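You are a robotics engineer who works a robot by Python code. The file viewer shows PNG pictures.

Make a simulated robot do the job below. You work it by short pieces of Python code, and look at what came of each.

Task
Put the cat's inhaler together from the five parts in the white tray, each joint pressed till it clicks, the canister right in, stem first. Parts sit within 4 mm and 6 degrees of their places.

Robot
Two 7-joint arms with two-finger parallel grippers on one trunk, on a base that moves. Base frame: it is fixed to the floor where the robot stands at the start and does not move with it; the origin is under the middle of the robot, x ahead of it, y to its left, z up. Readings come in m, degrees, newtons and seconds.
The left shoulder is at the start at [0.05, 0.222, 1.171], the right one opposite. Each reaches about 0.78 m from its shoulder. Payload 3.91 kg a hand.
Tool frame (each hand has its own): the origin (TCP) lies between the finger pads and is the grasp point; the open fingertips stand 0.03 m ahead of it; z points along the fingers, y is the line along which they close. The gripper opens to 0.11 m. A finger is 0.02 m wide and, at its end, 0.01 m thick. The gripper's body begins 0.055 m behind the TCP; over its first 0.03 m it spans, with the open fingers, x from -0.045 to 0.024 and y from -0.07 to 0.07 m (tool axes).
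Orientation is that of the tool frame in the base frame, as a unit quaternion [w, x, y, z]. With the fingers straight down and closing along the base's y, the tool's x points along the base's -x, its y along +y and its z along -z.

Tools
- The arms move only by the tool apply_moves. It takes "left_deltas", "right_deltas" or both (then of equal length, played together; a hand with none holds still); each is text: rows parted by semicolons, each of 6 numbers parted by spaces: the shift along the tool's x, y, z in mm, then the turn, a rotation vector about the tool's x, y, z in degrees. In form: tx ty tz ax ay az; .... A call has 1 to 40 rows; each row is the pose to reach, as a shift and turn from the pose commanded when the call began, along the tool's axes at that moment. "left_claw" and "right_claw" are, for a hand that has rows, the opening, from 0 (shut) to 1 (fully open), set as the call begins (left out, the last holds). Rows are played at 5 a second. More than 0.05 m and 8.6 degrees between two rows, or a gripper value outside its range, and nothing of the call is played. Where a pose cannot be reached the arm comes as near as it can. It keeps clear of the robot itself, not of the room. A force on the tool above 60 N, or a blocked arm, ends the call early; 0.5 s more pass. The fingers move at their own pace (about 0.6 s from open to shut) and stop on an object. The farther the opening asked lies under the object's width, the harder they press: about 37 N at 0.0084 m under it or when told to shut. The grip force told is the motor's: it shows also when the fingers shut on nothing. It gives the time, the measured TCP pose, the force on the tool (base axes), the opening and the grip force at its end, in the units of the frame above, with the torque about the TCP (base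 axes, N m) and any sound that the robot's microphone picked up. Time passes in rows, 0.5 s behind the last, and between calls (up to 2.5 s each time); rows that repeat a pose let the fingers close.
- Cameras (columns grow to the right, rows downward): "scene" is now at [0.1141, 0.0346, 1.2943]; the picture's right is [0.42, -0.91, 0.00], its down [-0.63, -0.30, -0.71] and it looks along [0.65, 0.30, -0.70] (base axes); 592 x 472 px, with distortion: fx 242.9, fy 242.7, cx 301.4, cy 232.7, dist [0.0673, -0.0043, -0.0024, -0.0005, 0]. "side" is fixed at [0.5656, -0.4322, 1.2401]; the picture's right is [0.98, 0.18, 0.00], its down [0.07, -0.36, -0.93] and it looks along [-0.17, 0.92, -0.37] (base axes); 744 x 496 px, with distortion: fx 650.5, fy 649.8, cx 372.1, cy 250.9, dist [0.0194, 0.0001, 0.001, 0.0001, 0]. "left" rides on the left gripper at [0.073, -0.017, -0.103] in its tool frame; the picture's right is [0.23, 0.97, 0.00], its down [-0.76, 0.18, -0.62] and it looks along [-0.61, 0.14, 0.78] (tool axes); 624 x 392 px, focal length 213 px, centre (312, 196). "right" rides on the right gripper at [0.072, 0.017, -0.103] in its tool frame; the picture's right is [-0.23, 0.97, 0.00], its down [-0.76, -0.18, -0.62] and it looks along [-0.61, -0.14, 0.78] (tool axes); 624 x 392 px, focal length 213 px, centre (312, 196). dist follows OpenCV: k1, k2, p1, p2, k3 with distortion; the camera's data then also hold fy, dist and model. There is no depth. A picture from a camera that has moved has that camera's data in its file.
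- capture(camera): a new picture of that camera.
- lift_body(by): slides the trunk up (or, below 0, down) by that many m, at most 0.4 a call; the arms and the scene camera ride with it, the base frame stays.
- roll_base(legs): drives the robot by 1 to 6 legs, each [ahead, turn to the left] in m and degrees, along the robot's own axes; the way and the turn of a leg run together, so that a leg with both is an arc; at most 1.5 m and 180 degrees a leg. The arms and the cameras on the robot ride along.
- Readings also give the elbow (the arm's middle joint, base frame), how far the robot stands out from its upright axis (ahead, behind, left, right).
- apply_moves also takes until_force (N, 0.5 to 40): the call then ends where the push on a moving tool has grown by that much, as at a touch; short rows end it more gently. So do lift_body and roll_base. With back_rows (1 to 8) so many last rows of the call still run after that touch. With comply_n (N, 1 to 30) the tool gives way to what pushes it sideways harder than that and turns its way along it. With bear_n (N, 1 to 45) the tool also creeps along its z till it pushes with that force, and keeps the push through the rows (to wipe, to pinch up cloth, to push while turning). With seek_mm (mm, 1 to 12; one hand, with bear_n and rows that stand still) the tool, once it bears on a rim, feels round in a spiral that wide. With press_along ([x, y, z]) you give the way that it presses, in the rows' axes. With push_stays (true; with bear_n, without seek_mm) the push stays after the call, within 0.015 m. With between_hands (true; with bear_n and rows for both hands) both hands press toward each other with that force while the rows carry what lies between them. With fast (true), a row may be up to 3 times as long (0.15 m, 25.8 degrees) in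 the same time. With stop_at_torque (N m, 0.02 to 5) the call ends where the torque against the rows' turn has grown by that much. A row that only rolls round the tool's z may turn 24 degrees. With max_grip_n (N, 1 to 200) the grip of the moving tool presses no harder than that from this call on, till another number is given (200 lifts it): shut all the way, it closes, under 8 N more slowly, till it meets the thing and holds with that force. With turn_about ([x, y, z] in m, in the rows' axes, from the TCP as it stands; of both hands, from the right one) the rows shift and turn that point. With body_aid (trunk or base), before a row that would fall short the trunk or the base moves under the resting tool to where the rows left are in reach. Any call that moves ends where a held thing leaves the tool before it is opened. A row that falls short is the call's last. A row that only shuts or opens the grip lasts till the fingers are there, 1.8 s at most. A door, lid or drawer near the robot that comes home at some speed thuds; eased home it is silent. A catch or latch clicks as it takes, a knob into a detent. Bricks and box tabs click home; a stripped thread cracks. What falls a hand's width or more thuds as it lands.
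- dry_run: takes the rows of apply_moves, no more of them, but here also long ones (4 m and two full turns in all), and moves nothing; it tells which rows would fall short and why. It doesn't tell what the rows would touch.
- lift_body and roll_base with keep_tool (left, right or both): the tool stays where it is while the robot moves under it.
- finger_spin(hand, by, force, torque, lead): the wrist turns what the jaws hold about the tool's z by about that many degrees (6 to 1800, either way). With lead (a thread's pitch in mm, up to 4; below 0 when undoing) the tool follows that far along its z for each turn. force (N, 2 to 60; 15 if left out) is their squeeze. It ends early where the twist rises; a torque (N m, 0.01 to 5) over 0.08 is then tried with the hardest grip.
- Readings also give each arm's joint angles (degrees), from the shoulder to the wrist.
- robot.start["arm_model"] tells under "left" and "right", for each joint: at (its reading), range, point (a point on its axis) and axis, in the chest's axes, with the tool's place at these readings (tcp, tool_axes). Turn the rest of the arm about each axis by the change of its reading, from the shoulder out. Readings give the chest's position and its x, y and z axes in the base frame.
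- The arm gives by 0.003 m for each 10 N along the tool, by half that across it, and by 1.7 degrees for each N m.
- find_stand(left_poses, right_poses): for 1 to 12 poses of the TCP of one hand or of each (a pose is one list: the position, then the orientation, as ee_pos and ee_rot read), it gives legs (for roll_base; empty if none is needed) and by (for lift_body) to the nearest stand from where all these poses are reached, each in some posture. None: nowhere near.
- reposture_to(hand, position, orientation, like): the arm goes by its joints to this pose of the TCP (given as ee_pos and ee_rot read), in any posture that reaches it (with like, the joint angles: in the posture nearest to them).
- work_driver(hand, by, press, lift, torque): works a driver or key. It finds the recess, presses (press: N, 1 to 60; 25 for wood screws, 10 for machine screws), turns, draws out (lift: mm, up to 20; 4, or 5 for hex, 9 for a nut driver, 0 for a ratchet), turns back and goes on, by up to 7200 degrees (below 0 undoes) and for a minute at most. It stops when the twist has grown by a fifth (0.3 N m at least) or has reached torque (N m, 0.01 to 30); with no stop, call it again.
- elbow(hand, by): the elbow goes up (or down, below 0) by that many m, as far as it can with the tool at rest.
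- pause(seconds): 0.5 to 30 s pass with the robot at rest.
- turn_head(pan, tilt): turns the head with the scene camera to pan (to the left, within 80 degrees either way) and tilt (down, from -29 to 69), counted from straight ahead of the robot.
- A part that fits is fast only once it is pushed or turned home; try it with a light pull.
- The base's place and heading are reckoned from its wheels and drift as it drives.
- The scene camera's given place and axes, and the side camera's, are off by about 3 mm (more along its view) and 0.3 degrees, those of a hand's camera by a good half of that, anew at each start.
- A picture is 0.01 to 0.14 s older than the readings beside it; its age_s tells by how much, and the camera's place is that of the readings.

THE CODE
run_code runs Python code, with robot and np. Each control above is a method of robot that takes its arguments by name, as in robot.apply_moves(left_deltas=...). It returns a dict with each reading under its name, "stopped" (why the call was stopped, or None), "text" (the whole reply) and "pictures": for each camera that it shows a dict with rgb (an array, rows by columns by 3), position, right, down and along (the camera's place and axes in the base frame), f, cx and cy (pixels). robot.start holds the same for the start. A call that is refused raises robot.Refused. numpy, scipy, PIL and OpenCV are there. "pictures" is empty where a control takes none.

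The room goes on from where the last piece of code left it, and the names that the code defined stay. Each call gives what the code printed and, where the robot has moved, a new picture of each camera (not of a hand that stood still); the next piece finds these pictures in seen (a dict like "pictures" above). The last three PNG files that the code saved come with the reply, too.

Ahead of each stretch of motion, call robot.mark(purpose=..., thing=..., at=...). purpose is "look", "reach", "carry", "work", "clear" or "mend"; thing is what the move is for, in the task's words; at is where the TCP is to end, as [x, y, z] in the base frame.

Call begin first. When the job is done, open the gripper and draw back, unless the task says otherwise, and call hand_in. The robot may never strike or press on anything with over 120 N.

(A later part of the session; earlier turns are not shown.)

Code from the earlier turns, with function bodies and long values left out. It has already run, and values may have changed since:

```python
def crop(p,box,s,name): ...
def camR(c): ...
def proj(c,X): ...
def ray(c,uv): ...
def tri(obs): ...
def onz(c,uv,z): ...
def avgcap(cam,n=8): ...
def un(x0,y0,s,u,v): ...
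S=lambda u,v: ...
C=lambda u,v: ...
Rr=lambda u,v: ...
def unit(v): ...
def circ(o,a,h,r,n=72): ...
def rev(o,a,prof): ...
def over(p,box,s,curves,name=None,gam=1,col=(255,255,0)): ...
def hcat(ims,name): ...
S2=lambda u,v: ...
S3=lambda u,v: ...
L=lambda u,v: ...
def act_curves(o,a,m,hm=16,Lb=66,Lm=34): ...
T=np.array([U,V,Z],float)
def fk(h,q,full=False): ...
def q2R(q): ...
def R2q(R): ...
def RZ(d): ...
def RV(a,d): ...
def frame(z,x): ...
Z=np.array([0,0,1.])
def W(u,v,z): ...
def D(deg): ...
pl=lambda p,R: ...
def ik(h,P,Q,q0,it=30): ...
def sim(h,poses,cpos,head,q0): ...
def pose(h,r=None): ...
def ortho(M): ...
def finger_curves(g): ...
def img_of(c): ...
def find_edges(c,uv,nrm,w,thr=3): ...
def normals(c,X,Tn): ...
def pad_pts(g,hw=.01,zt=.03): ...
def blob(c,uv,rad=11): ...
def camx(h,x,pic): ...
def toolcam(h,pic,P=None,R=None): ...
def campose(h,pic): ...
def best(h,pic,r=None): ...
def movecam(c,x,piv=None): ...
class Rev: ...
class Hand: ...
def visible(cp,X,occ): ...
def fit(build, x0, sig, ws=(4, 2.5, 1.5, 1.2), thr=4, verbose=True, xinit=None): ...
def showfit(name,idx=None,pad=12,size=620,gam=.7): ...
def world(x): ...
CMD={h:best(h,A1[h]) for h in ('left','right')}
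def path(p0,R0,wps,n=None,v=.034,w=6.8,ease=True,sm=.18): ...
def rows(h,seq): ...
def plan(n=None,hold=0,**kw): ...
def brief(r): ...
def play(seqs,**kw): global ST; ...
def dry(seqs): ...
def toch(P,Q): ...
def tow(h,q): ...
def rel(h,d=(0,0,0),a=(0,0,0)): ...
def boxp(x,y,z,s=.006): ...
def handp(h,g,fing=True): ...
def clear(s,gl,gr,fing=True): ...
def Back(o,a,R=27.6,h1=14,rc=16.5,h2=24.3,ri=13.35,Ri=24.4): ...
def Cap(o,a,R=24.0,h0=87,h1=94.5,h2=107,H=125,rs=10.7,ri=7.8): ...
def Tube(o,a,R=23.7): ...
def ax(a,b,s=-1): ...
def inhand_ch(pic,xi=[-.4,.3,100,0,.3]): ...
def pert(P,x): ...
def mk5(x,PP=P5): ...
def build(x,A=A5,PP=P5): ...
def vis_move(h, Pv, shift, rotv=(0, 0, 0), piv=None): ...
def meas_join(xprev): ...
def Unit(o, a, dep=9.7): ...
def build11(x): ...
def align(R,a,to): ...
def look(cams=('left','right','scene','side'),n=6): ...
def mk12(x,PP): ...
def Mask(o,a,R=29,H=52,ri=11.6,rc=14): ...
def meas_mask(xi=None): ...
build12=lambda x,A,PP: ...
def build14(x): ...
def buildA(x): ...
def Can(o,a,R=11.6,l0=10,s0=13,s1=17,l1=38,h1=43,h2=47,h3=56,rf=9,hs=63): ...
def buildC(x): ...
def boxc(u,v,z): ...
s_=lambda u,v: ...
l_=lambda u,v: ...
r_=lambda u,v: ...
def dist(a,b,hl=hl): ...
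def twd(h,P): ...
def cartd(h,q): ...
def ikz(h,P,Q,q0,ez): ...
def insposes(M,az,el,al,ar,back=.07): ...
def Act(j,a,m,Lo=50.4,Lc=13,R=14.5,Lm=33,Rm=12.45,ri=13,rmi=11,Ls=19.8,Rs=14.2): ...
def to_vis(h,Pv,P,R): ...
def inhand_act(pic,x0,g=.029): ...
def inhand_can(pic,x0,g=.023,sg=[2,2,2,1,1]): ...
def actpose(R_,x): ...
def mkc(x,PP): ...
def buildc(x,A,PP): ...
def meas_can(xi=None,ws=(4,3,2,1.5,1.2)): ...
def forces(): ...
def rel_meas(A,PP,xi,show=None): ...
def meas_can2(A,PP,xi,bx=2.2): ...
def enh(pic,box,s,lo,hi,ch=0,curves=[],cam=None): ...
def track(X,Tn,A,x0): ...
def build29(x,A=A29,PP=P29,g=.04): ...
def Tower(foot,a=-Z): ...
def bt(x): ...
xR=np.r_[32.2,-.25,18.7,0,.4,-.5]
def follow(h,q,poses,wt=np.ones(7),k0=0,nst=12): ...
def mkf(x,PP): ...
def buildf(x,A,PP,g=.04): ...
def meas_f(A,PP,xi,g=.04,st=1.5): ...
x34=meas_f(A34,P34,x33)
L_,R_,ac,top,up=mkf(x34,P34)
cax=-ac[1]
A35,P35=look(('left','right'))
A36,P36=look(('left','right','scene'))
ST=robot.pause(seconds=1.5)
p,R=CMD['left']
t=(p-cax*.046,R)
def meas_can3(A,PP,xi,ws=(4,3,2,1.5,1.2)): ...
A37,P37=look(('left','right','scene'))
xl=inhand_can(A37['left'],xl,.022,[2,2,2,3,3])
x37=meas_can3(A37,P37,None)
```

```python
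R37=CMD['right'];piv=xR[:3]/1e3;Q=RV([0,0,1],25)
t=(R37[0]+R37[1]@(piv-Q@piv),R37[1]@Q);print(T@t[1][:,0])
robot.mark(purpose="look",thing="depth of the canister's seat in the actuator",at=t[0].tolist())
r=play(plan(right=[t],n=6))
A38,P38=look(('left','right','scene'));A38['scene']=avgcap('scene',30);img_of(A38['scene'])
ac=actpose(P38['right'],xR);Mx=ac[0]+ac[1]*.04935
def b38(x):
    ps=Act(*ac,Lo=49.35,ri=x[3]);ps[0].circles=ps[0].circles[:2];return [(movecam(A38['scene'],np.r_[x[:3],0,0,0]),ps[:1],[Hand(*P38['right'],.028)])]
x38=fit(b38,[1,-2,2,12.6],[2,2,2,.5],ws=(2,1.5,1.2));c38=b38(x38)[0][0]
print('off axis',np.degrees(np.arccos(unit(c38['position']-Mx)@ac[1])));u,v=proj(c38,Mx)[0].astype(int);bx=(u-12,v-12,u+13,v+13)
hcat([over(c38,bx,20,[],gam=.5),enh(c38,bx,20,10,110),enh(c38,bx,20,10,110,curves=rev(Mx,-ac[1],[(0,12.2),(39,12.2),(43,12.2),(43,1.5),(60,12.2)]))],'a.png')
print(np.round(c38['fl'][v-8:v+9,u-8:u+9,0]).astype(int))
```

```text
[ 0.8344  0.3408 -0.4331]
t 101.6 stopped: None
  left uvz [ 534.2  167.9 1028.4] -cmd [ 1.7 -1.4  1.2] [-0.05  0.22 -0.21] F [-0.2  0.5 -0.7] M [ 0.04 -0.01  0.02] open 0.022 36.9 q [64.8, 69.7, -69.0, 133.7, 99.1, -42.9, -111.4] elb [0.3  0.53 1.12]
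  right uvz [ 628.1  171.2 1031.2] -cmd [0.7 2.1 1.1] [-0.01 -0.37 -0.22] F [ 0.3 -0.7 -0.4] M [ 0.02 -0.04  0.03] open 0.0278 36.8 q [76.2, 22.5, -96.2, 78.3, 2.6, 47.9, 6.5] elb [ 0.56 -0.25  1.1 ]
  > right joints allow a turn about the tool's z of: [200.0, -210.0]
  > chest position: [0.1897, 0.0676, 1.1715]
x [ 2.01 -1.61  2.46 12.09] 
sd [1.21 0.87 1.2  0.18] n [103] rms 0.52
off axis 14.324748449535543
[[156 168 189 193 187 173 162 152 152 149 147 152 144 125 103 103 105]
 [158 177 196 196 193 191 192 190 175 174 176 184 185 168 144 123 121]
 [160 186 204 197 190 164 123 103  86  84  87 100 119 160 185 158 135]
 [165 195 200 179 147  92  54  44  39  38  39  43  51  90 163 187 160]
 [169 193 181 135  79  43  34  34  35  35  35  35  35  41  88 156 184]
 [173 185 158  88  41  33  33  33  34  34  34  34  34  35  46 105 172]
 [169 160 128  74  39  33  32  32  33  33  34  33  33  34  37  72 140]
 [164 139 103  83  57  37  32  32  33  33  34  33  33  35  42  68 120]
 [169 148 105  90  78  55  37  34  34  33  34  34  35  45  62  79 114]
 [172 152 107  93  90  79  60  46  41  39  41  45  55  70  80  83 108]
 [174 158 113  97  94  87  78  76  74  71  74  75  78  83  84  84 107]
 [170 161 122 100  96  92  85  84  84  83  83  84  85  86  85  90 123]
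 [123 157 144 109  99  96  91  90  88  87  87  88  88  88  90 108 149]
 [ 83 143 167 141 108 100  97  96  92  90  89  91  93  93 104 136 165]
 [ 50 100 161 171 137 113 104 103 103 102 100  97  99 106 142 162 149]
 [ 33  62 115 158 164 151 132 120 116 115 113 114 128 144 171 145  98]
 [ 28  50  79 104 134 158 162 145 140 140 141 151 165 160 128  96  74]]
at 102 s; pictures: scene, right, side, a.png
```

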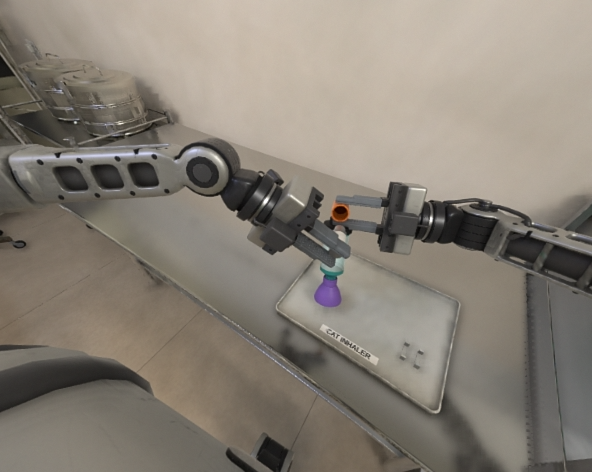

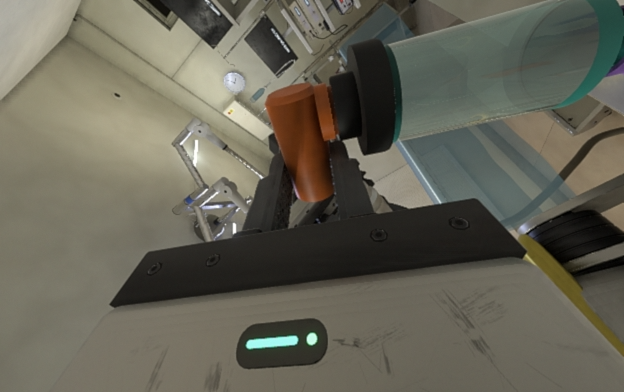

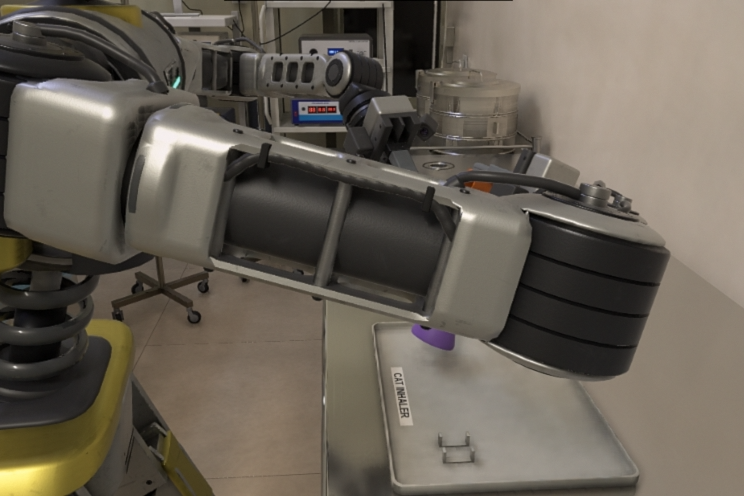

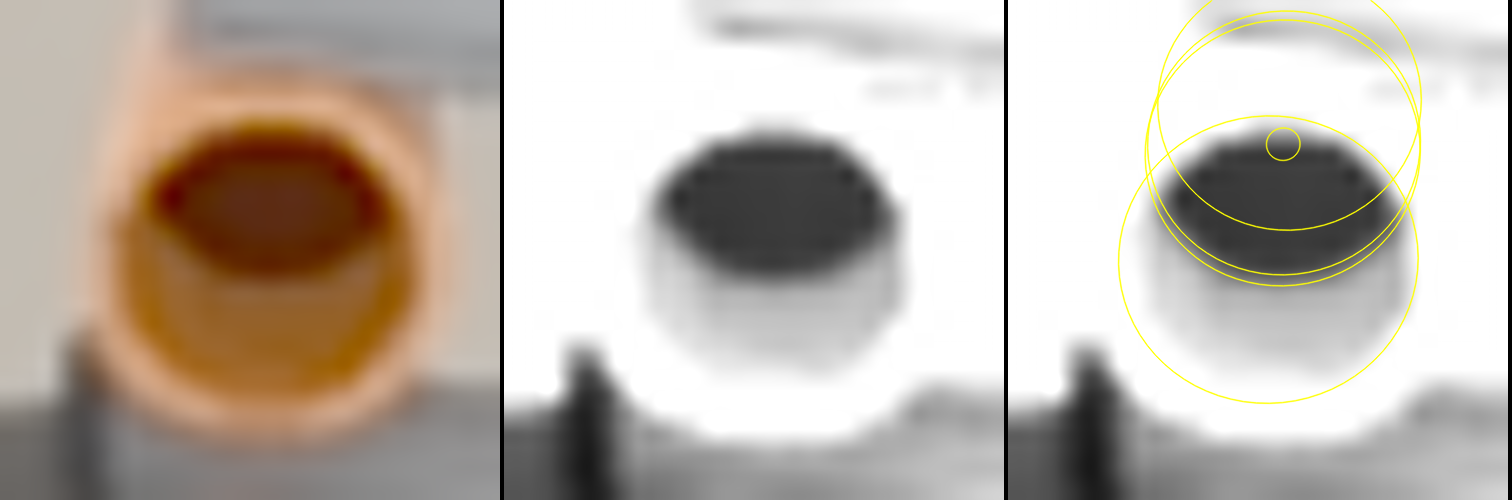

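```python
L_,R_,cn,ac=mkc(x37,P37);M=ac[0]+ac[1]*x37[20]/1e3;k=((M-cn[0])@ac[1])/(cn[1]@ac[1]);pt=cn[0]+k*cn[1];cax=-ac[1]
t0=vis_move('left',L_,.8*(M-pt),.7*np.degrees(np.cross(cn[1],cax)),pt)
s=plan(right=[R37],left=[t0],n=6)
s['right']+=[R37]*3;s['left']+=[(t0[0]+cax*d/1e3,t0[1]) for d in (2,6,9)]
robot.mark(purpose="work",thing="push the canister right into the actuator, stem first",at=(t0[0]+cax*.05).tolist())
r=play(s)
A39,P39=look(('left','right','scene'));x39=meas_can3(A39,P39,x37);showfit('a.png',size=600)
```

```text
t 103.7 stopped: None
  left uvz [ 540.3  173.1 1029.5] -cmd [-0.  -0.4  1.9] [ 0.02 -0.08 -0.08] F [ 0.1 -0.5 -0.3] M [-0.01  0.01  0.  ] open 0.022 36.4 q [64.8, 69.9, -68.6, 132.5, 99.7, -43.1, -111.9] elb [0.29 0.53 1.13]
  right uvz [ 623.8  168.5 1014.7] -cmd [-0.7  0.5 -1.8] [-0.36 -0.4  -0.31] F [ 0.2 -1.  -1.2] M [-0.01  0.02 -0.01] open 0.0278 37.1 q [71.0, 22.8, -91.3, 78.1, -4.7, 48.1, -15.6] elb [ 0.56 -0.26  1.08]
  > left joints allow a turn about the tool's z of: [60.0, -280.0]
  > right joints allow a turn about the tool's z of: [220.0, -190.0]
  > chest position: [0.1897, 0.0677, 1.1714]
x [ 0.41  1.7  -0.32 -0.02  0.06 -0.18 -0.01  0.33 20.87  0.46  0.64 31.97 -0.16 19.2   0.2  -0.07  0.14  0.67 -2.29  2.62 49.06 12.79] 
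sd [0.43 0.42 0.31 0.25 0.22 0.22 0.11 0.12 0.2  0.19 0.37 0.15 0.12 0.39 0.8  0.3  0.17 1.04 0.7  0.99 0.28 0.16] n [215, 88, 144] rms 0.41
base to mouth 57.8 offset at mouth (L axes) [ 0.0105  1.2059 -1.1471] at tip [ 0.0105  1.2292 -1.1366] angle [ 0.0046  0.2788 -0.6167]
at 104 s; pictures: scene, right, left, side, a.png
```

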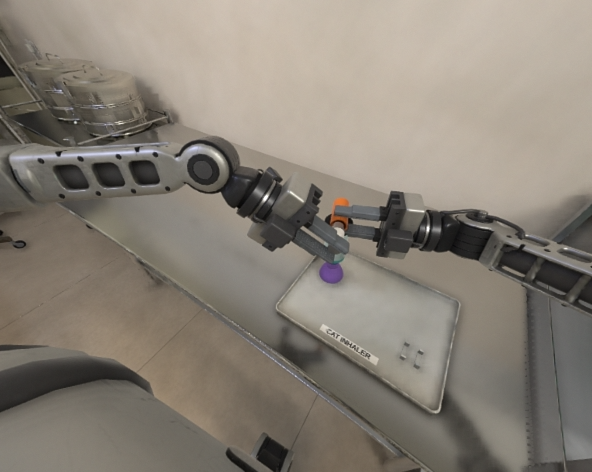

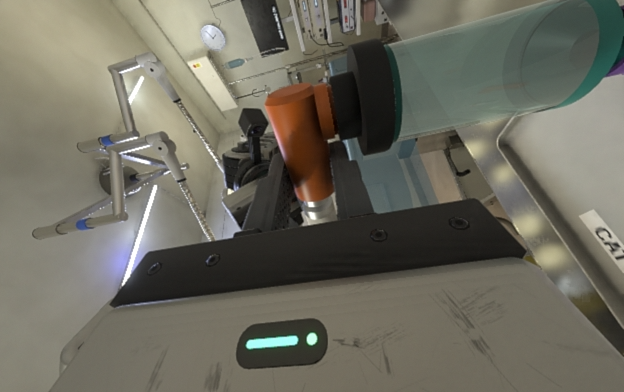

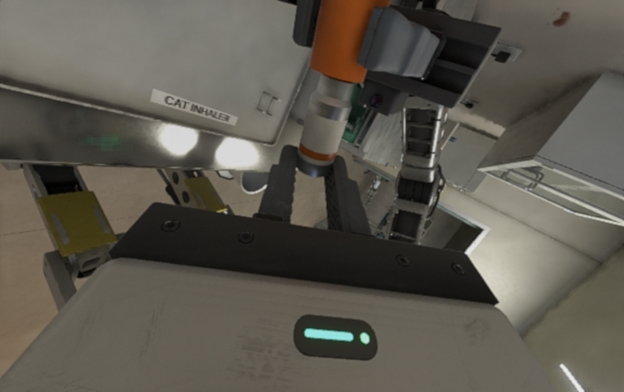

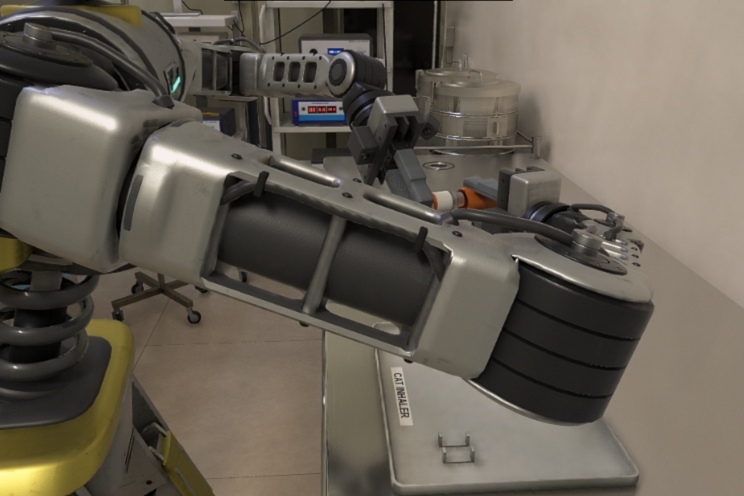

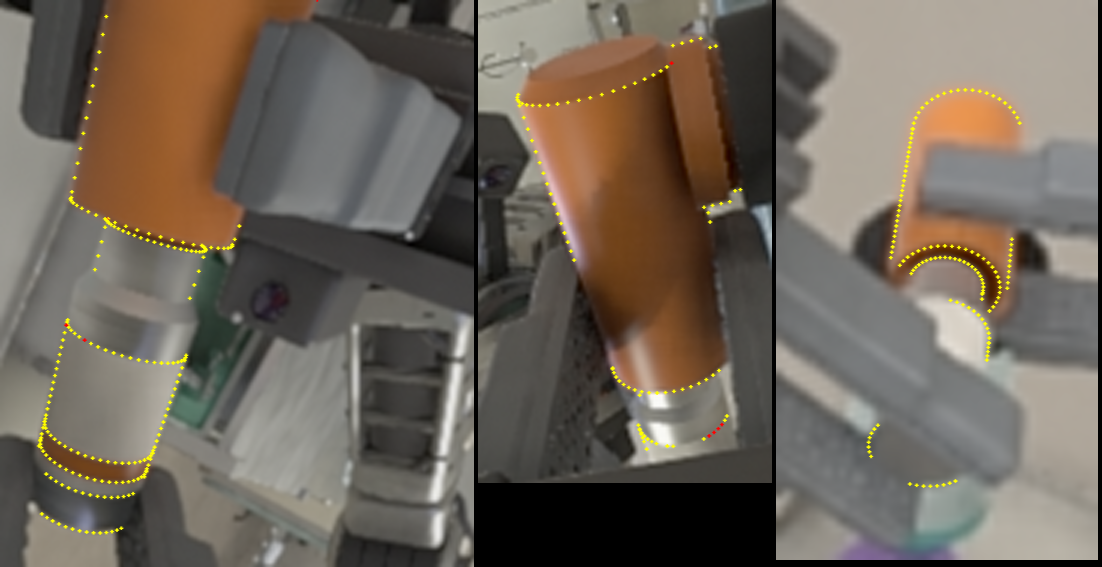

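```python
L_,R_,cn,ac=mkc(x39,P39);M=ac[0]+ac[1]*x39[20]/1e3;k=((M-cn[0])@ac[1])/(cn[1]@ac[1]);pt=cn[0]+k*cn[1];cax=-ac[1]
t0=vis_move('left',L_,1.1*(M-pt),.7*np.degrees(np.cross(cn[1],cax)),pt)
r=play({'left':[(t0[0]+cax*d/1e3,t0[1]) for d in (0,3,7,10,13,16,20,24,28,32)]},until_force=6);lat=forces()
if r['stopped'] is None:
    p,R=CMD['left'];p=p+lat*.0003
    r=play({'left':[(p+cax*d/1e3,R) for d in (3,6,8,10,12,14,16,18)]},until_force=18);forces()
A40,P40=look(('left','right','scene'))
hcat([over(A['left'],(277,110,357,185),8,[],gam=.7) for A in (A35,A40)],'a.png')
```

```text
t 106.1 stopped: None
  left uvz [ 569.6  184.8 1025.3] -cmd [-0.6  0.1 -0.4] [-0.01 -0.2   0.  ] F [ 0.4 -0.   0.8] M [ 0.01  0.01 -0.05] open 0.022 37.2 q [64.5, 67.0, -67.6, 125.5, 103.0, -45.0, -117.2] elb [0.3  0.53 1.12]
  right uvz [ 623.9  168.9 1014.5] -cmd [-0.6  0.9 -2. ] [-0.36 -0.4  -0.31] F [-0.5  1.6 -1.5] M [-0.04  0.   -0.03] open 0.0278 37.0 q [71.0, 22.8, -91.3, 78.2, -4.7, 47.9, -15.6] elb [ 0.56 -0.26  1.08]
  > left joints allow a turn about the tool's z of: [50.0, -290.0]
  > chest position: [0.1897, 0.0676, 1.1714]
axial 0.1 lateral [ 0.3473 -0.8386  1.1514]
t 108.0 stopped: None
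  left uvz [ 583.   187.7 1026.1] -cmd [-4.  -3.4  0.3] [-0.15  0.3  -0.82] F [-10.4  -5.    0.9] M [-0.05  0.05 -0.25] open 0.022 37.0 q [64.5, 65.2, -66.9, 121.9, 105.6, -46.9, -120.3] elb [0.32 0.52 1.12]
  right uvz [ 628.1  167.2 1014.3] -cmd [ 3.6 -0.8 -2.2] [-0.54 -0.24 -1.33] F [10.8  5.4 -2.3] M [-0.06  0.02 -0.23] open 0.0278 37.1 q [71.1, 22.8, -91.2, 77.7, -4.6, 47.4, -15.5] elb [ 0.56 -0.26  1.08]
  > left joints allow a turn about the tool's z of: [50.0, -300.0]
  > chest position: [0.1897, 0.0676, 1.1714]
axial -11.8 lateral [ 0.3562 -0.8517  1.4795]
at 108 s; pictures: scene, right, left, side, a.png
```

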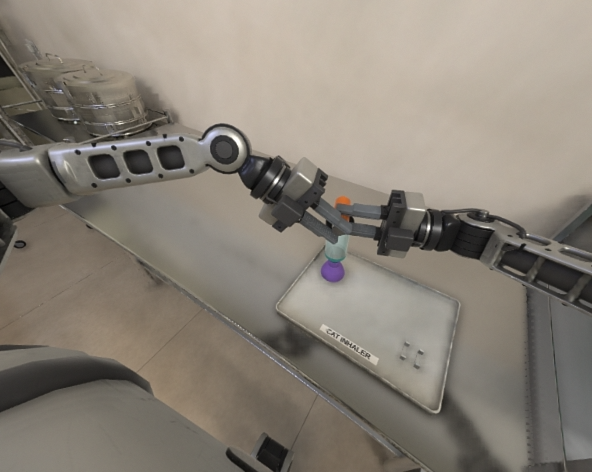

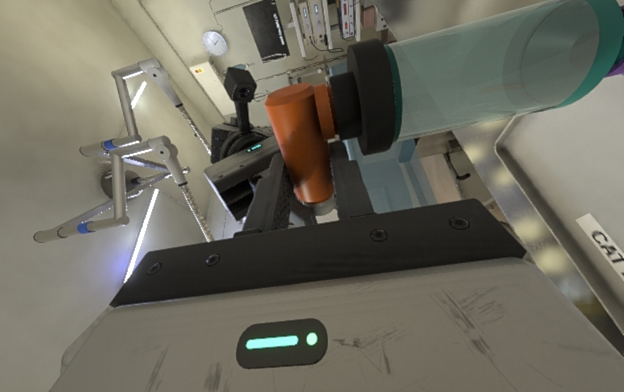

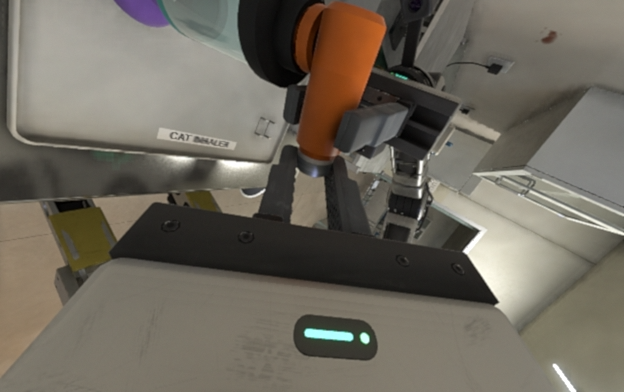

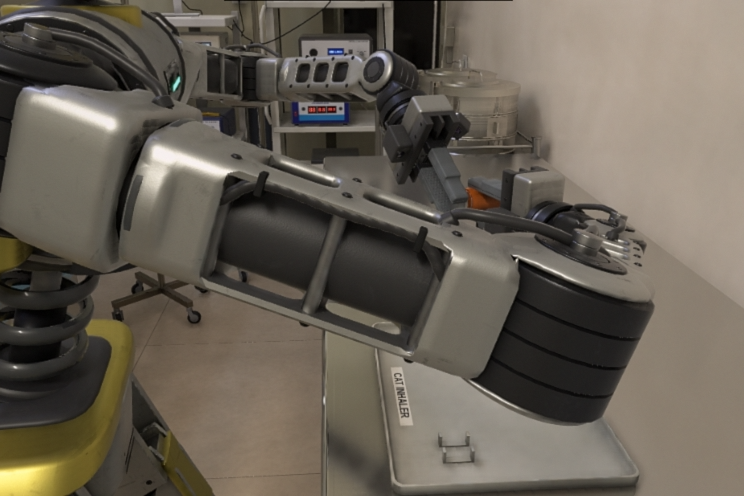

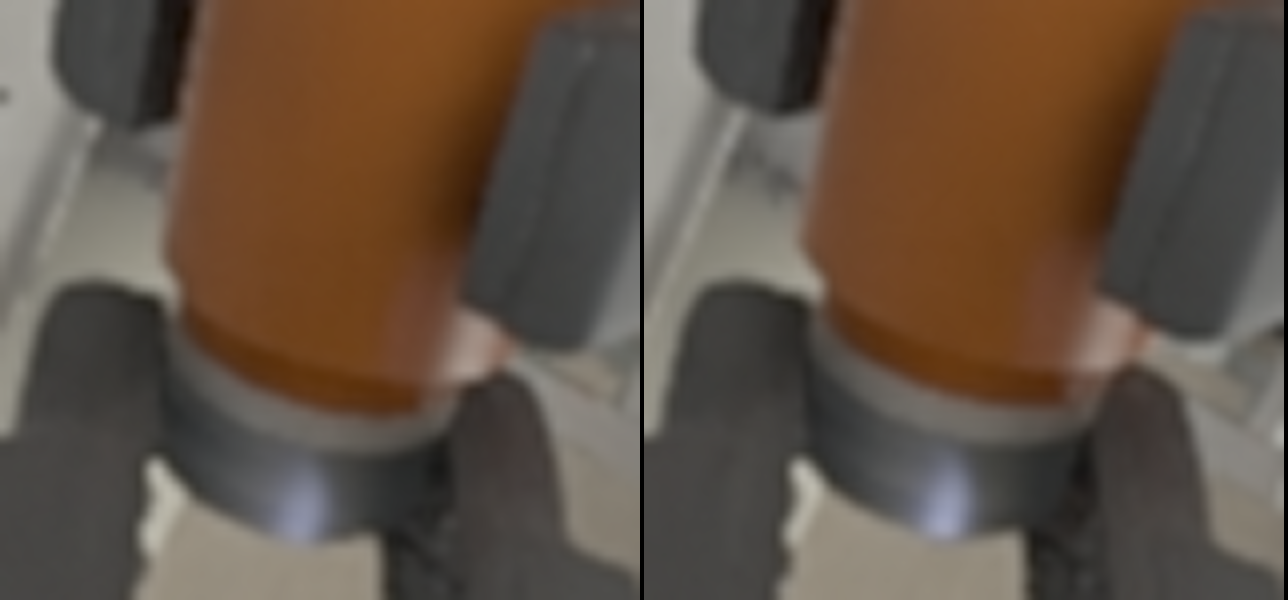

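```python
p,R=CMD['left'];t=(p-cax*.0075+Z*.0005,R);t2=(t[0]-cax*.012-R[:,2]*.09,R)
robot.mark(purpose="clear",thing="canister, right in the actuator",at=t2[0].tolist())
r=play(plan(left=[t],n=3,ease=False));forces()
s=plan(left=[t2],n=6);s['left']=[CMD['left']]*3+s['left']
r=play(s,left_claw=.05/.11,max_grip_n=200)
A41,P41=look(('left','right','scene'));xi=x34.copy();xi[18]-=2;x41=meas_f(A41,P41,xi,g=.05);showfit('a.png',[0,1],size=800,gam=.6)
L_,R_,ac,top,up=mkf(x41,P41);print('top',T@top,'lean',np.degrees(T@up),'canister elevation',np.degrees(ac[1][2]))
```

```text
t 109.1 stopped: None
  left uvz [ 579.2  186.4 1027.8] -cmd [-0.8 -2.   1.4] [-0.08 -0.   -0.39] F [-4.1 -2.5 -0.5] M [-0.03  0.08 -0.15] open 0.022 37.0 q [64.4, 65.8, -66.9, 123.2, 104.4, -46.3, -118.7] elb [0.31 0.52 1.12]
  right uvz [ 625.4  168.3 1015.5] -cmd [ 0.9  0.3 -1. ] [-0.29 -0.31 -0.72] F [ 3.3  2.7 -0.9] M [-0.01 -0.02 -0.06] open 0.0278 37.2 q [71.1, 22.8, -91.2, 78.0, -4.6, 47.8, -15.6] elb [ 0.56 -0.26  1.08]
  > left joints allow a turn about the tool's z of: [50.0, -330.0]
  > chest position: [0.1897, 0.0676, 1.1714]
axial -4.4 lateral [ 0.3816 -0.952   0.1552]
t 111.6 stopped: None
  left uvz [ 539.5  251.1 1079.2] -cmd [-2.1  0.6 -1.3] [-0.08 -0.    0.42] F [-0.8  0.   0.1] M [ 0.01 -0.01  0.  ] open 0.0497 0.1 q [65.1, 81.5, -58.3, 126.5, 122.4, -53.3, -129.1] elb [0.24 0.54 1.16]
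  right uvz [ 624.3  168.3 1013.8] -cmd [-0.2  0.3 -2.7] [-0.44 -0.4  -0.13] F [ 0.4 -0.5 -1.3] M [-0.06  0.01 -0.01] open 0.0278 37.1 q [71.0, 22.9, -91.3, 78.1, -4.7, 48.1, -15.6] elb [ 0.56 -0.26  1.08]
  > left joints allow a turn about the tool's z of: [40.0, -300.0]
  > chest position: [0.1898, 0.0676, 1.1714]
x [  1.84   0.89   0.79   0.29   0.27   0.08  31.81  -0.15  19.71  -0.54   0.14  -0.29   1.29  -0.99   1.74  18.44 646.54 198.26 992.3    0.64  -0.17] 
sd [0.39 0.67 0.32 0.17 0.09 0.21 0.11 0.11 0.21 0.81 0.21 0.14 0.59 0.43 0.71 0.18 0.11 0.14 0.08 0.07 0.07] n [254, 299, 366] rms 0.48
tip - top in R [ 0.0319 11.539  -0.6514] tilt [ 0.9557 -0.0014  0.3672] protrusion 18.4
top [0.6465 0.1983 0.9923] lean [ 0.6401 -0.1665 57.292 ] canister elevation 0.1640876283054109
at 112 s; pictures: scene, right, left, side, a.png
```

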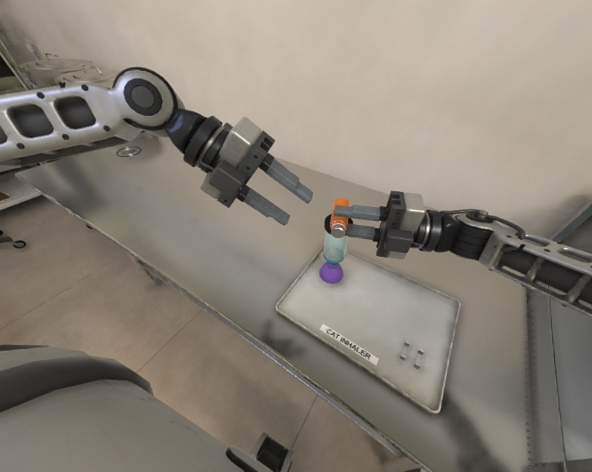

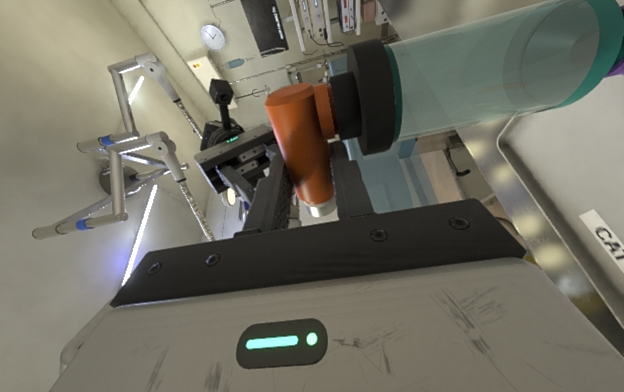

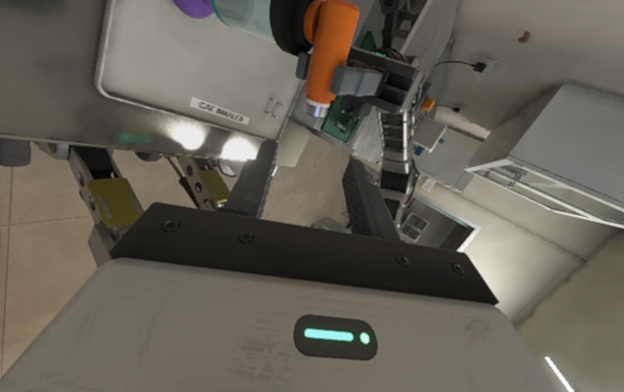

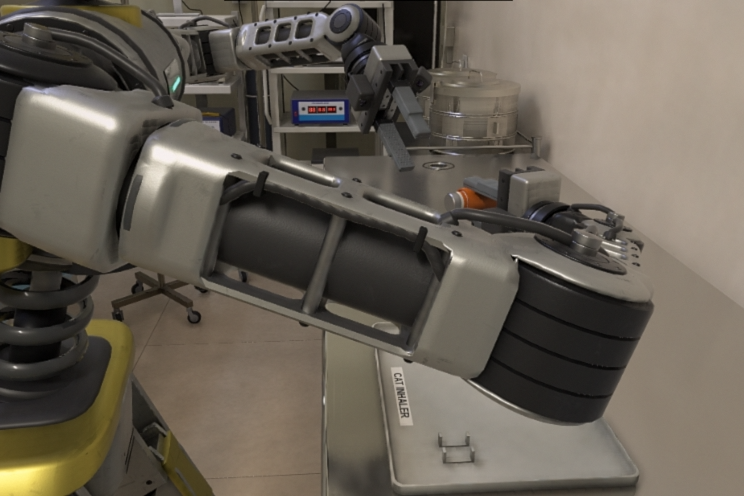

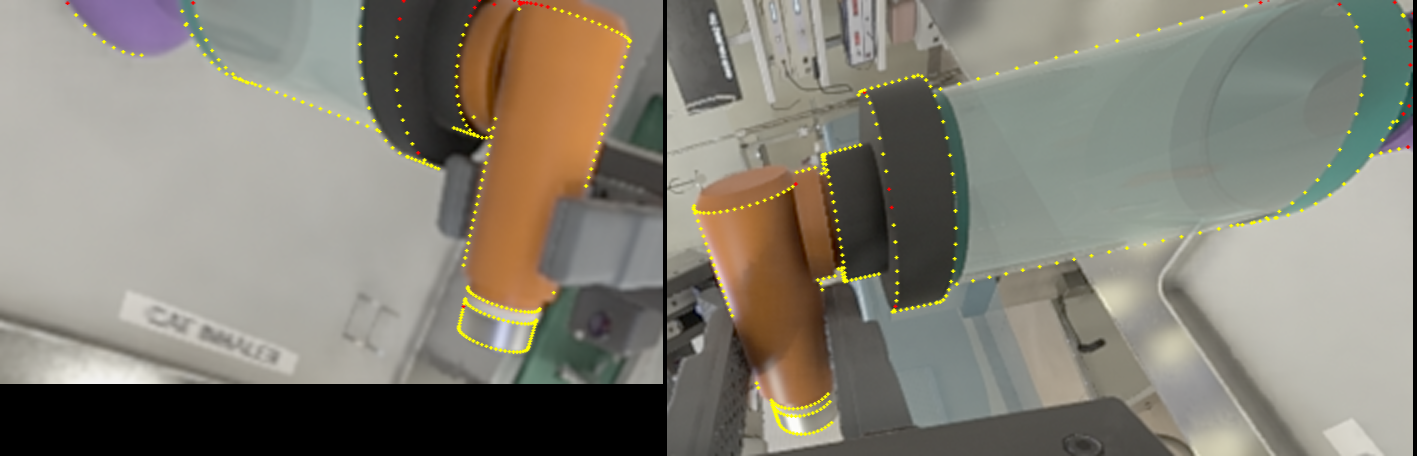

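```python
t=vis_move('right',R_,-Z*.0102,.7*np.degrees(np.cross(up,Z)),top)
robot.mark(purpose="carry",thing="finished inhaler, to stand in the tray",at=t[0].tolist())
r=play(plan(right=[t],n=5,hold=2))
print([l for l in r['text'].split('\n') if 'mean' in l])
A42,P42=look(('left','right','scene'));xi=x41.copy();xi[18]-=9;x42=meas_f(A42,P42,xi,g=.05)
```

```text
t 113.0 stopped: None
  left uvz [ 539.3  250.8 1079. ] -cmd [-2.3  0.3 -1.5] [-0.07 -0.05  0.33] F [-0.3  1.1 -1. ] M [ 0.02  0.01 -0.01] open 0.0497 0.0 q [65.0, 81.5, -58.3, 126.5, 122.4, -53.3, -129.1] elb [0.24 0.54 1.16]
  right uvz [ 625.2  167.6 1005.8] -cmd [ 0.9 -0.5 -0.4] [-0.33  0.05 -0.13] F [-0.2  0.1 -1.1] M [-0.04  0.03  0.01] open 0.0278 37.4 q [70.1, 22.4, -91.3, 76.8, -4.9, 48.9, -16.4] elb [ 0.55 -0.25  1.07]
  > right joints allow a turn about the tool's z of: [220.0, -180.0]
  > chest position: [0.1897, 0.0676, 1.1714]
['left_mean force: [-0.21, -0.32, -0.11]', 'right_mean force: [0.27, 0.2, -1.12]']
x [  0.79   1.16   0.98   0.18   0.27   0.05  31.82  -0.12  19.76  -0.58   0.23  -0.28   0.85  -1.52   1.97  18.56 647.26 197.55 984.4    0.63  -0.16] 
sd [0.41 0.72 0.38 0.18 0.1  0.21 0.12 0.11 0.21 0.81 0.22 0.14 0.59 0.43 0.73 0.19 0.11 0.14 0.08 0.07 0.07] n [238, 301, 367] rms 0.49
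tip - top in R [ 0.0607 11.5906 -0.5875] tilt [ 0.9821 -0.0014  0.3399] protrusion 18.6
at 113 s; pictures: scene, right, side
```

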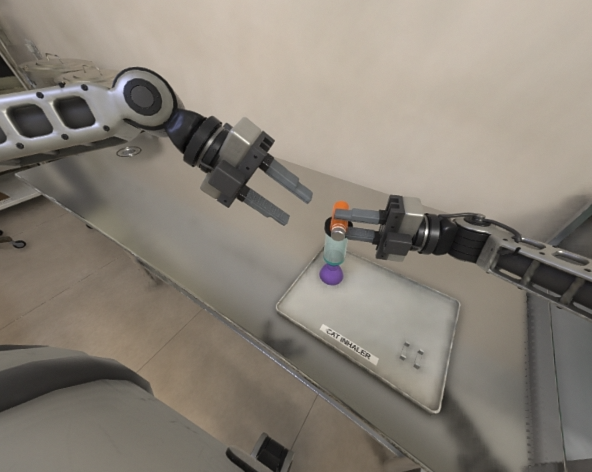

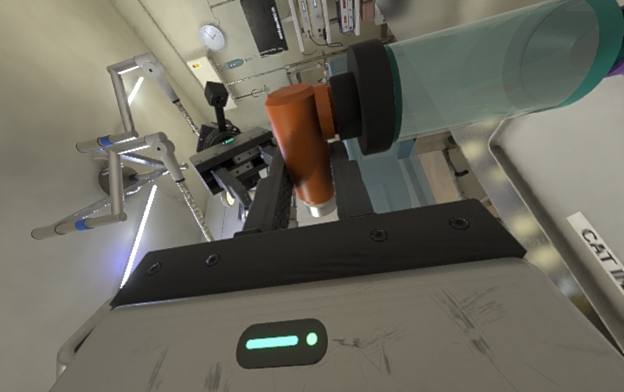

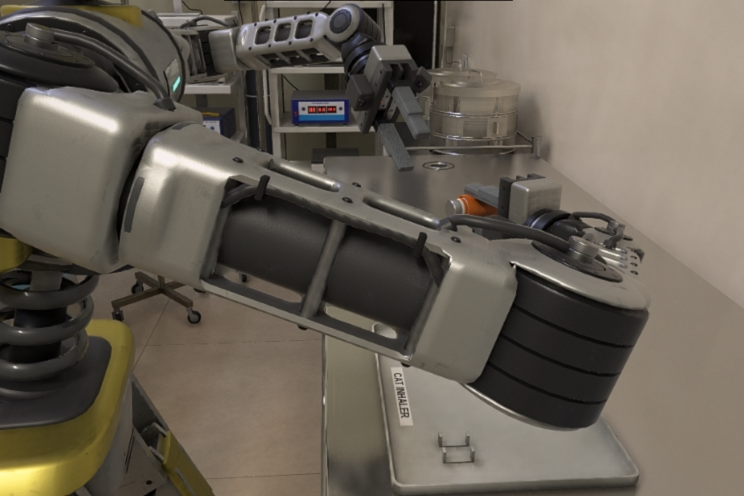

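```python
p,R=CMD['right']
tgt=p+np.array([0,0,-.0012])
robot.mark(purpose="carry",thing="the cat's inhaler",at=[float(x) for x in tgt])
s=plan(right=[(tgt,R)],n=2,hold=4)
r=play(s,until_force=6)
print(r['text'])
```

```text
t 114.4 stopped: None
  left uvz [ 539.4  250.9 1079. ] -cmd [-2.3  0.4 -1.5] [-0.07 -0.05  0.33] F [-0.2  0.4 -0.1] M [-0.01  0.01 -0.02] open 0.0497 0.0 q [65.0, 81.5, -58.3, 126.5, 122.4, -53.3, -129.1] elb [0.24 0.54 1.16]
  right uvz [ 624.4  168.  1006.5] -cmd [ 0.1 -0.1  1.5] [-0.33  0.05 -0.13] F [ 0.1 -0.1 -1.6] M [-0.01  0.03  0.  ] open 0.0278 36.9 q [70.0, 22.3, -91.3, 76.7, -4.9, 48.9, -16.4] elb [ 0.55 -0.25  1.07]
  > right joints allow a turn about the tool's z of: [220.0, -180.0]
  > chest position: [0.1897, 0.0676, 1.1714]
time_s: 114.4
left_ee_pos: [0.4618, 0.375, 1.079]
left_ee_rot: [0.426, 0.847, 0.286, 0.139]
left_contact_force: [-0.3, 0.3, -0.1]
left_mean force: [0.08, -0.06, -0.15]
left_moment: [-0.01, 0.01, -0.02]
left_opening: 0.0497
left_finger_force: 0.0
left_joint angles: [65.0, 81.5, -58.3, 126.5, 122.4, -53.3, -129.1]
left_elbow: [0.1025, 0.5838, 1.1557]
right_ee_pos: [0.5645, 0.3153, 1.0065]
right_ee_rot: [-0.671, 0.674, 0.216, -0.221]
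right_contact_force: [0.1, -0.1, -1.6]
right_mean force: [-0.12, -0.08, -0.53]
right_moment: [-0.02, 0.03, 0.0]
right_opening: 0.0278
right_finger_force: 36.9
right_joint angles: [70.0, 22.3, -91.3, 76.7, -4.9, 48.9, -16.4]
right_elbow: [0.5999, -0.1101, 1.0733]
right joints allow a turn about the tool's z of: [220.0, -180.0]
trunk travel left (down, up): [-0.413, 0.07]
robot x, y, heading: [0.1893, 0.0656, 21.7]
stands out: [0.565, 0.293, 0.58, 0.379]
chest position: [0.1897, 0.0676, 1.1714]
chest axes: [[0.9282, 0.3722, -0.0001], [-0.3722, 0.9282, 0.0], [0.0001, 0.0001, 1.0]]
head pan, tilt: [25.1, 44.4]
at 114 s; pictures: scene, side
```

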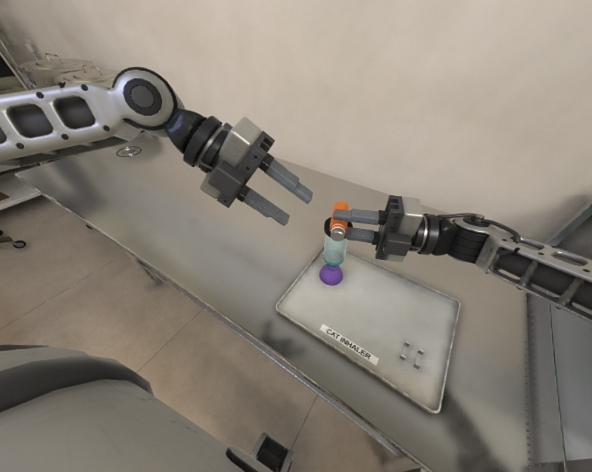

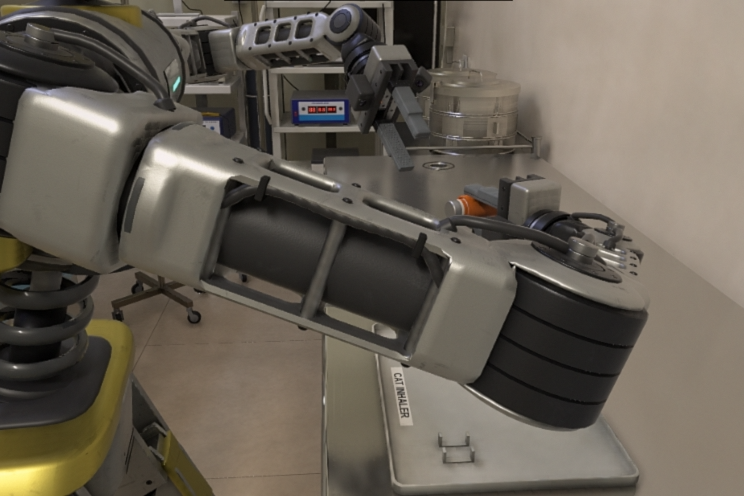

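```python
p,R=CMD['right']
tgt=p+np.array([0,0,-.0008])
robot.mark(purpose="carry",thing="the cat's inhaler",at=[float(x) for x in tgt])
s=plan(right=[(tgt,R)],n=1,hold=5)
r=play(s,until_force=6)
print([l for l in r['text'].split('\n') if 'mean' in l or 'ee_pos' in l])
A,P=look()
try:
    x43=meas_f(A,P,x42,g=.05)
    print(x42,x43)
except Exception as e:
    import traceback;traceback.print_exc()
```

```text
t 115.8 stopped: None
  left uvz [ 539.1  250.7 1079.1] -cmd [-2.5  0.2 -1.4] [-0.07 -0.05  0.33] F [0.4 0.2 0.2] M [ 0.02 -0.05  0.02] open 0.0497 0.0 q [65.0, 81.5, -58.3, 126.5, 122.4, -53.3, -129.1] elb [0.24 0.54 1.16]
  right uvz [ 624.7  168.4 1003.9] -cmd [ 0.4  0.3 -0.3] [-0.15 -0.19 -0.21] F [-0.  -0.6  2.5] M [-0.03 -0.02  0.  ] open 0.0278 36.9 q [69.9, 22.3, -91.2, 76.9, -5.1, 48.7, -16.7] elb [ 0.55 -0.25  1.07]
  > right joints allow a turn about the tool's z of: [220.0, -180.0]
  > chest position: [0.1895, 0.0674, 1.1714]
['left_ee_pos: [0.4616, 0.3747, 1.0791]', 'left_mean force: [-0.11, 0.1, 0.03]', 'right_ee_pos: [0.5647, 0.3158, 1.0039]', 'right_mean force: [0.09, -1.0, 2.25]']
x [  0.61   1.51   0.89   0.21   0.14   0.04  31.85  -0.13  19.74  -0.59   0.39  -0.21   1.52  -1.26   1.34  18.64 646.6  198.22 983.11   0.3   -0.16] 
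sd [0.4  0.73 0.37 0.17 0.09 0.21 0.12 0.1  0.21 0.81 0.22 0.14 0.61 0.45 0.76 0.19 0.11 0.14 0.08 0.07 0.08] n [240, 301, 364] rms 0.50
tip - top in R [ 0.0438 11.5332 -0.6603] tilt [0.8375 0.0003 0.3277] protrusion 18.6
[  0.7914   1.1612   0.9817   0.1758   0.2715   0.05    31.8243  -0.1152  19.7625  -0.5762   0.2295  -0.2843   0.8548  -1.5239   1.9669  18.5626 647.259
 197.5485 984.4024   0.6287  -0.1647] [  0.607    1.5077   0.8927   0.2099   0.1399   0.0426  31.8488  -0.1345  19.7438  -0.586    0.3883  -0.212    1.5157  -1.2603   1.3402  18.6373 646.5979
 198.2161 983.1145   0.2983  -0.157 ]
at 116 s; pictures: scene, side
```

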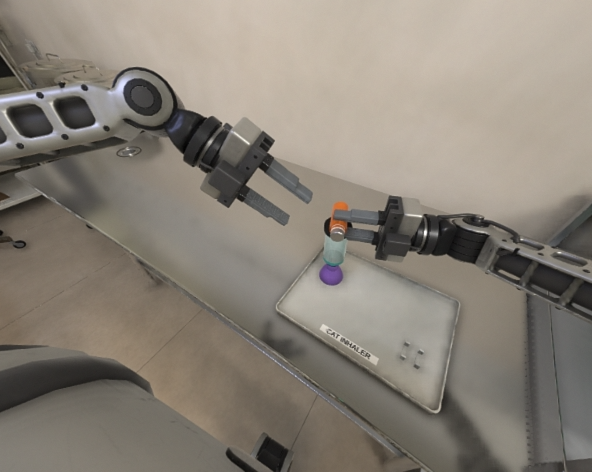

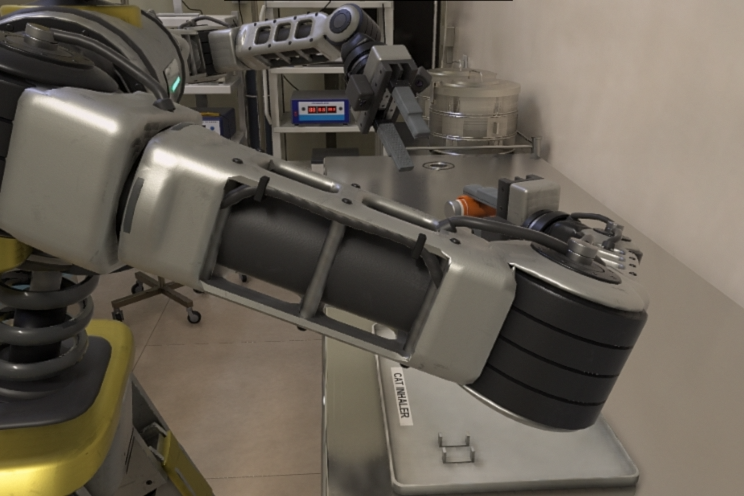

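```python
q=ST['right_joint angles']
p,R=CMD['right']
way=[rel('right',(-1,0,-15)),rel('right',(-6,0,-50)),rel('right',(-20,-12,-85)),rel('right',(-60,-50,-130))]
for w_ in way: print(T@w_[0]*1000)
qs=follow('right',q,way,nst=4)
for qq in qs: print(np.round(qq,0),np.round(tow('right',qq)[2],3),round(cartd('right',qq),3))
robot.mark(purpose="clear",thing="the cat's inhaler",at=[float(x) for x in way[-1][0]])
s=plan(right=[(p,R)],n=1,hold=2)
r=play(s,right_claw=.034/.11)
print([l for l in r['text'].split('\n') if 'mean' in l or 'ee_pos' in l or 'sound' in l or 'heard' in l])
A,P=look()
try:
    x44=meas_f(A,P,x43,g=.05)
except Exception as e:
    import traceback;traceback.print_exc()
from PIL import Image
for k in ('left','right'):
    im=Image.fromarray(np.clip(A[k]['rgb'],0,255).astype('uint8')); im.resize((im.width*2,im.height*2),Image.LANCZOS).save(f'rel_{k}.png')
```

```text
[ 629.0117  153.8057 1004.1208]
[ 637.4877  119.4815 1004.0369]
[ 637.6911   81.774  1015.9994]
[ 617.6898   25.029  1054.0646]
[ 70.  23. -91.  77.  -5.  49. -17.] [ 0.556 -0.255  1.073] 0.107
[ 70.  23. -91.  77.  -5.  50. -17.] [ 0.555 -0.257  1.074] 0.106
[ 70.  24. -91.  77.  -5.  50. -17.] [ 0.555 -0.259  1.074] 0.106
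[ 70.  24. -91.  77.  -5.  51. -17.] [ 0.554 -0.261  1.074] 0.105
[ 70.  25. -91.  77.  -5.  52. -17.] [ 0.553 -0.268  1.075] 0.104
[ 70.  26. -91.  78.  -5.  52. -17.] [ 0.552 -0.274  1.076] 0.102
[ 70.  28. -91.  78.  -5.  53. -17.] [ 0.55  -0.28   1.077] 0.101
[ 70.  29. -91.  78.  -5.  54. -17.] [ 0.549 -0.285  1.078] 0.1
[ 70.  30. -91.  79.  -5.  55. -17.] [ 0.547 -0.293  1.08 ] 0.099
[ 70.  32. -91.  80.  -5.  55. -17.] [ 0.544 -0.301  1.083] 0.099
[ 71.  34. -91.  81.  -5.  56. -16.] [ 0.542 -0.309  1.085] 0.1
[ 71.  35. -91.  82.  -5.  57. -16.] [ 0.539 -0.317  1.088] 0.099
[ 72.  39. -91.  86.  -5.  56. -15.] [ 0.534 -0.331  1.094] 0.103
[ 73.  42. -91.  89.  -4.  57. -15.] [ 0.528 -0.346  1.1  ] 0.106
[ 73.  45. -90.  92.  -4.  57. -14.] [ 0.521 -0.359  1.106] 0.111
[ 74.  48. -90.  94.  -4.  57. -13.] [ 0.513 -0.372  1.113] 0.115
t 116.8 stopped: None
  left uvz [ 539.3  250.8 1079.1] -cmd [-2.3  0.3 -1.4] [-0.07 -0.05  0.33] F [-0.   0.2  0.3] M [-0.05  0.02 -0.04] open 0.0497 0.0 q [65.1, 81.5, -58.3, 126.5, 122.4, -53.3, -129.1] elb [0.24 0.54 1.16]
  right uvz [ 624.2  167.5 1003.6] -cmd [-0.2 -0.6 -0.6] [-0.15 -0.19 -0.21] F [ 0.   0.2 -0.8] M [ 0.01  0.01 -0.05] open 0.0337 0.0 q [69.8, 22.3, -91.2, 76.8, -5.1, 48.7, -16.8] elb [ 0.55 -0.25  1.07]
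  > right joints allow a turn about the tool's z of: [220.0, -180.0]
  > chest position: [0.1896, 0.0676, 1.1714]
['left_ee_pos: [0.4618, 0.3749, 1.0791]', 'left_mean force: [-0.04, 0.13, -0.15]', 'right_ee_pos: [0.5644, 0.3148, 1.0036]', 'right_mean force: [0.1, 0.11, 0.83]']
x [  0.7    1.2    0.84   0.21   0.25   0.04  31.57  -0.87  18.96  -0.29   0.33  -0.31   1.13  -1.04   1.46  18.5  645.97 197.72 983.48   0.24  -0.32] 
sd [0.41 0.72 0.38 0.17 0.09 0.21 0.12 0.11 0.22 0.82 0.23 0.14 0.6  0.44 0.74 0.19 0.12 0.15 0.08 0.06 0.08] n [239, 300, 357] rms 0.51
tip - top in R [ 0.2072 11.9745 -0.7926] tilt [ 0.6904 -0.0025  0.2496] protrusion 18.5
at 117 s; pictures: scene, right, side, rel_left.png, rel_right.png
```

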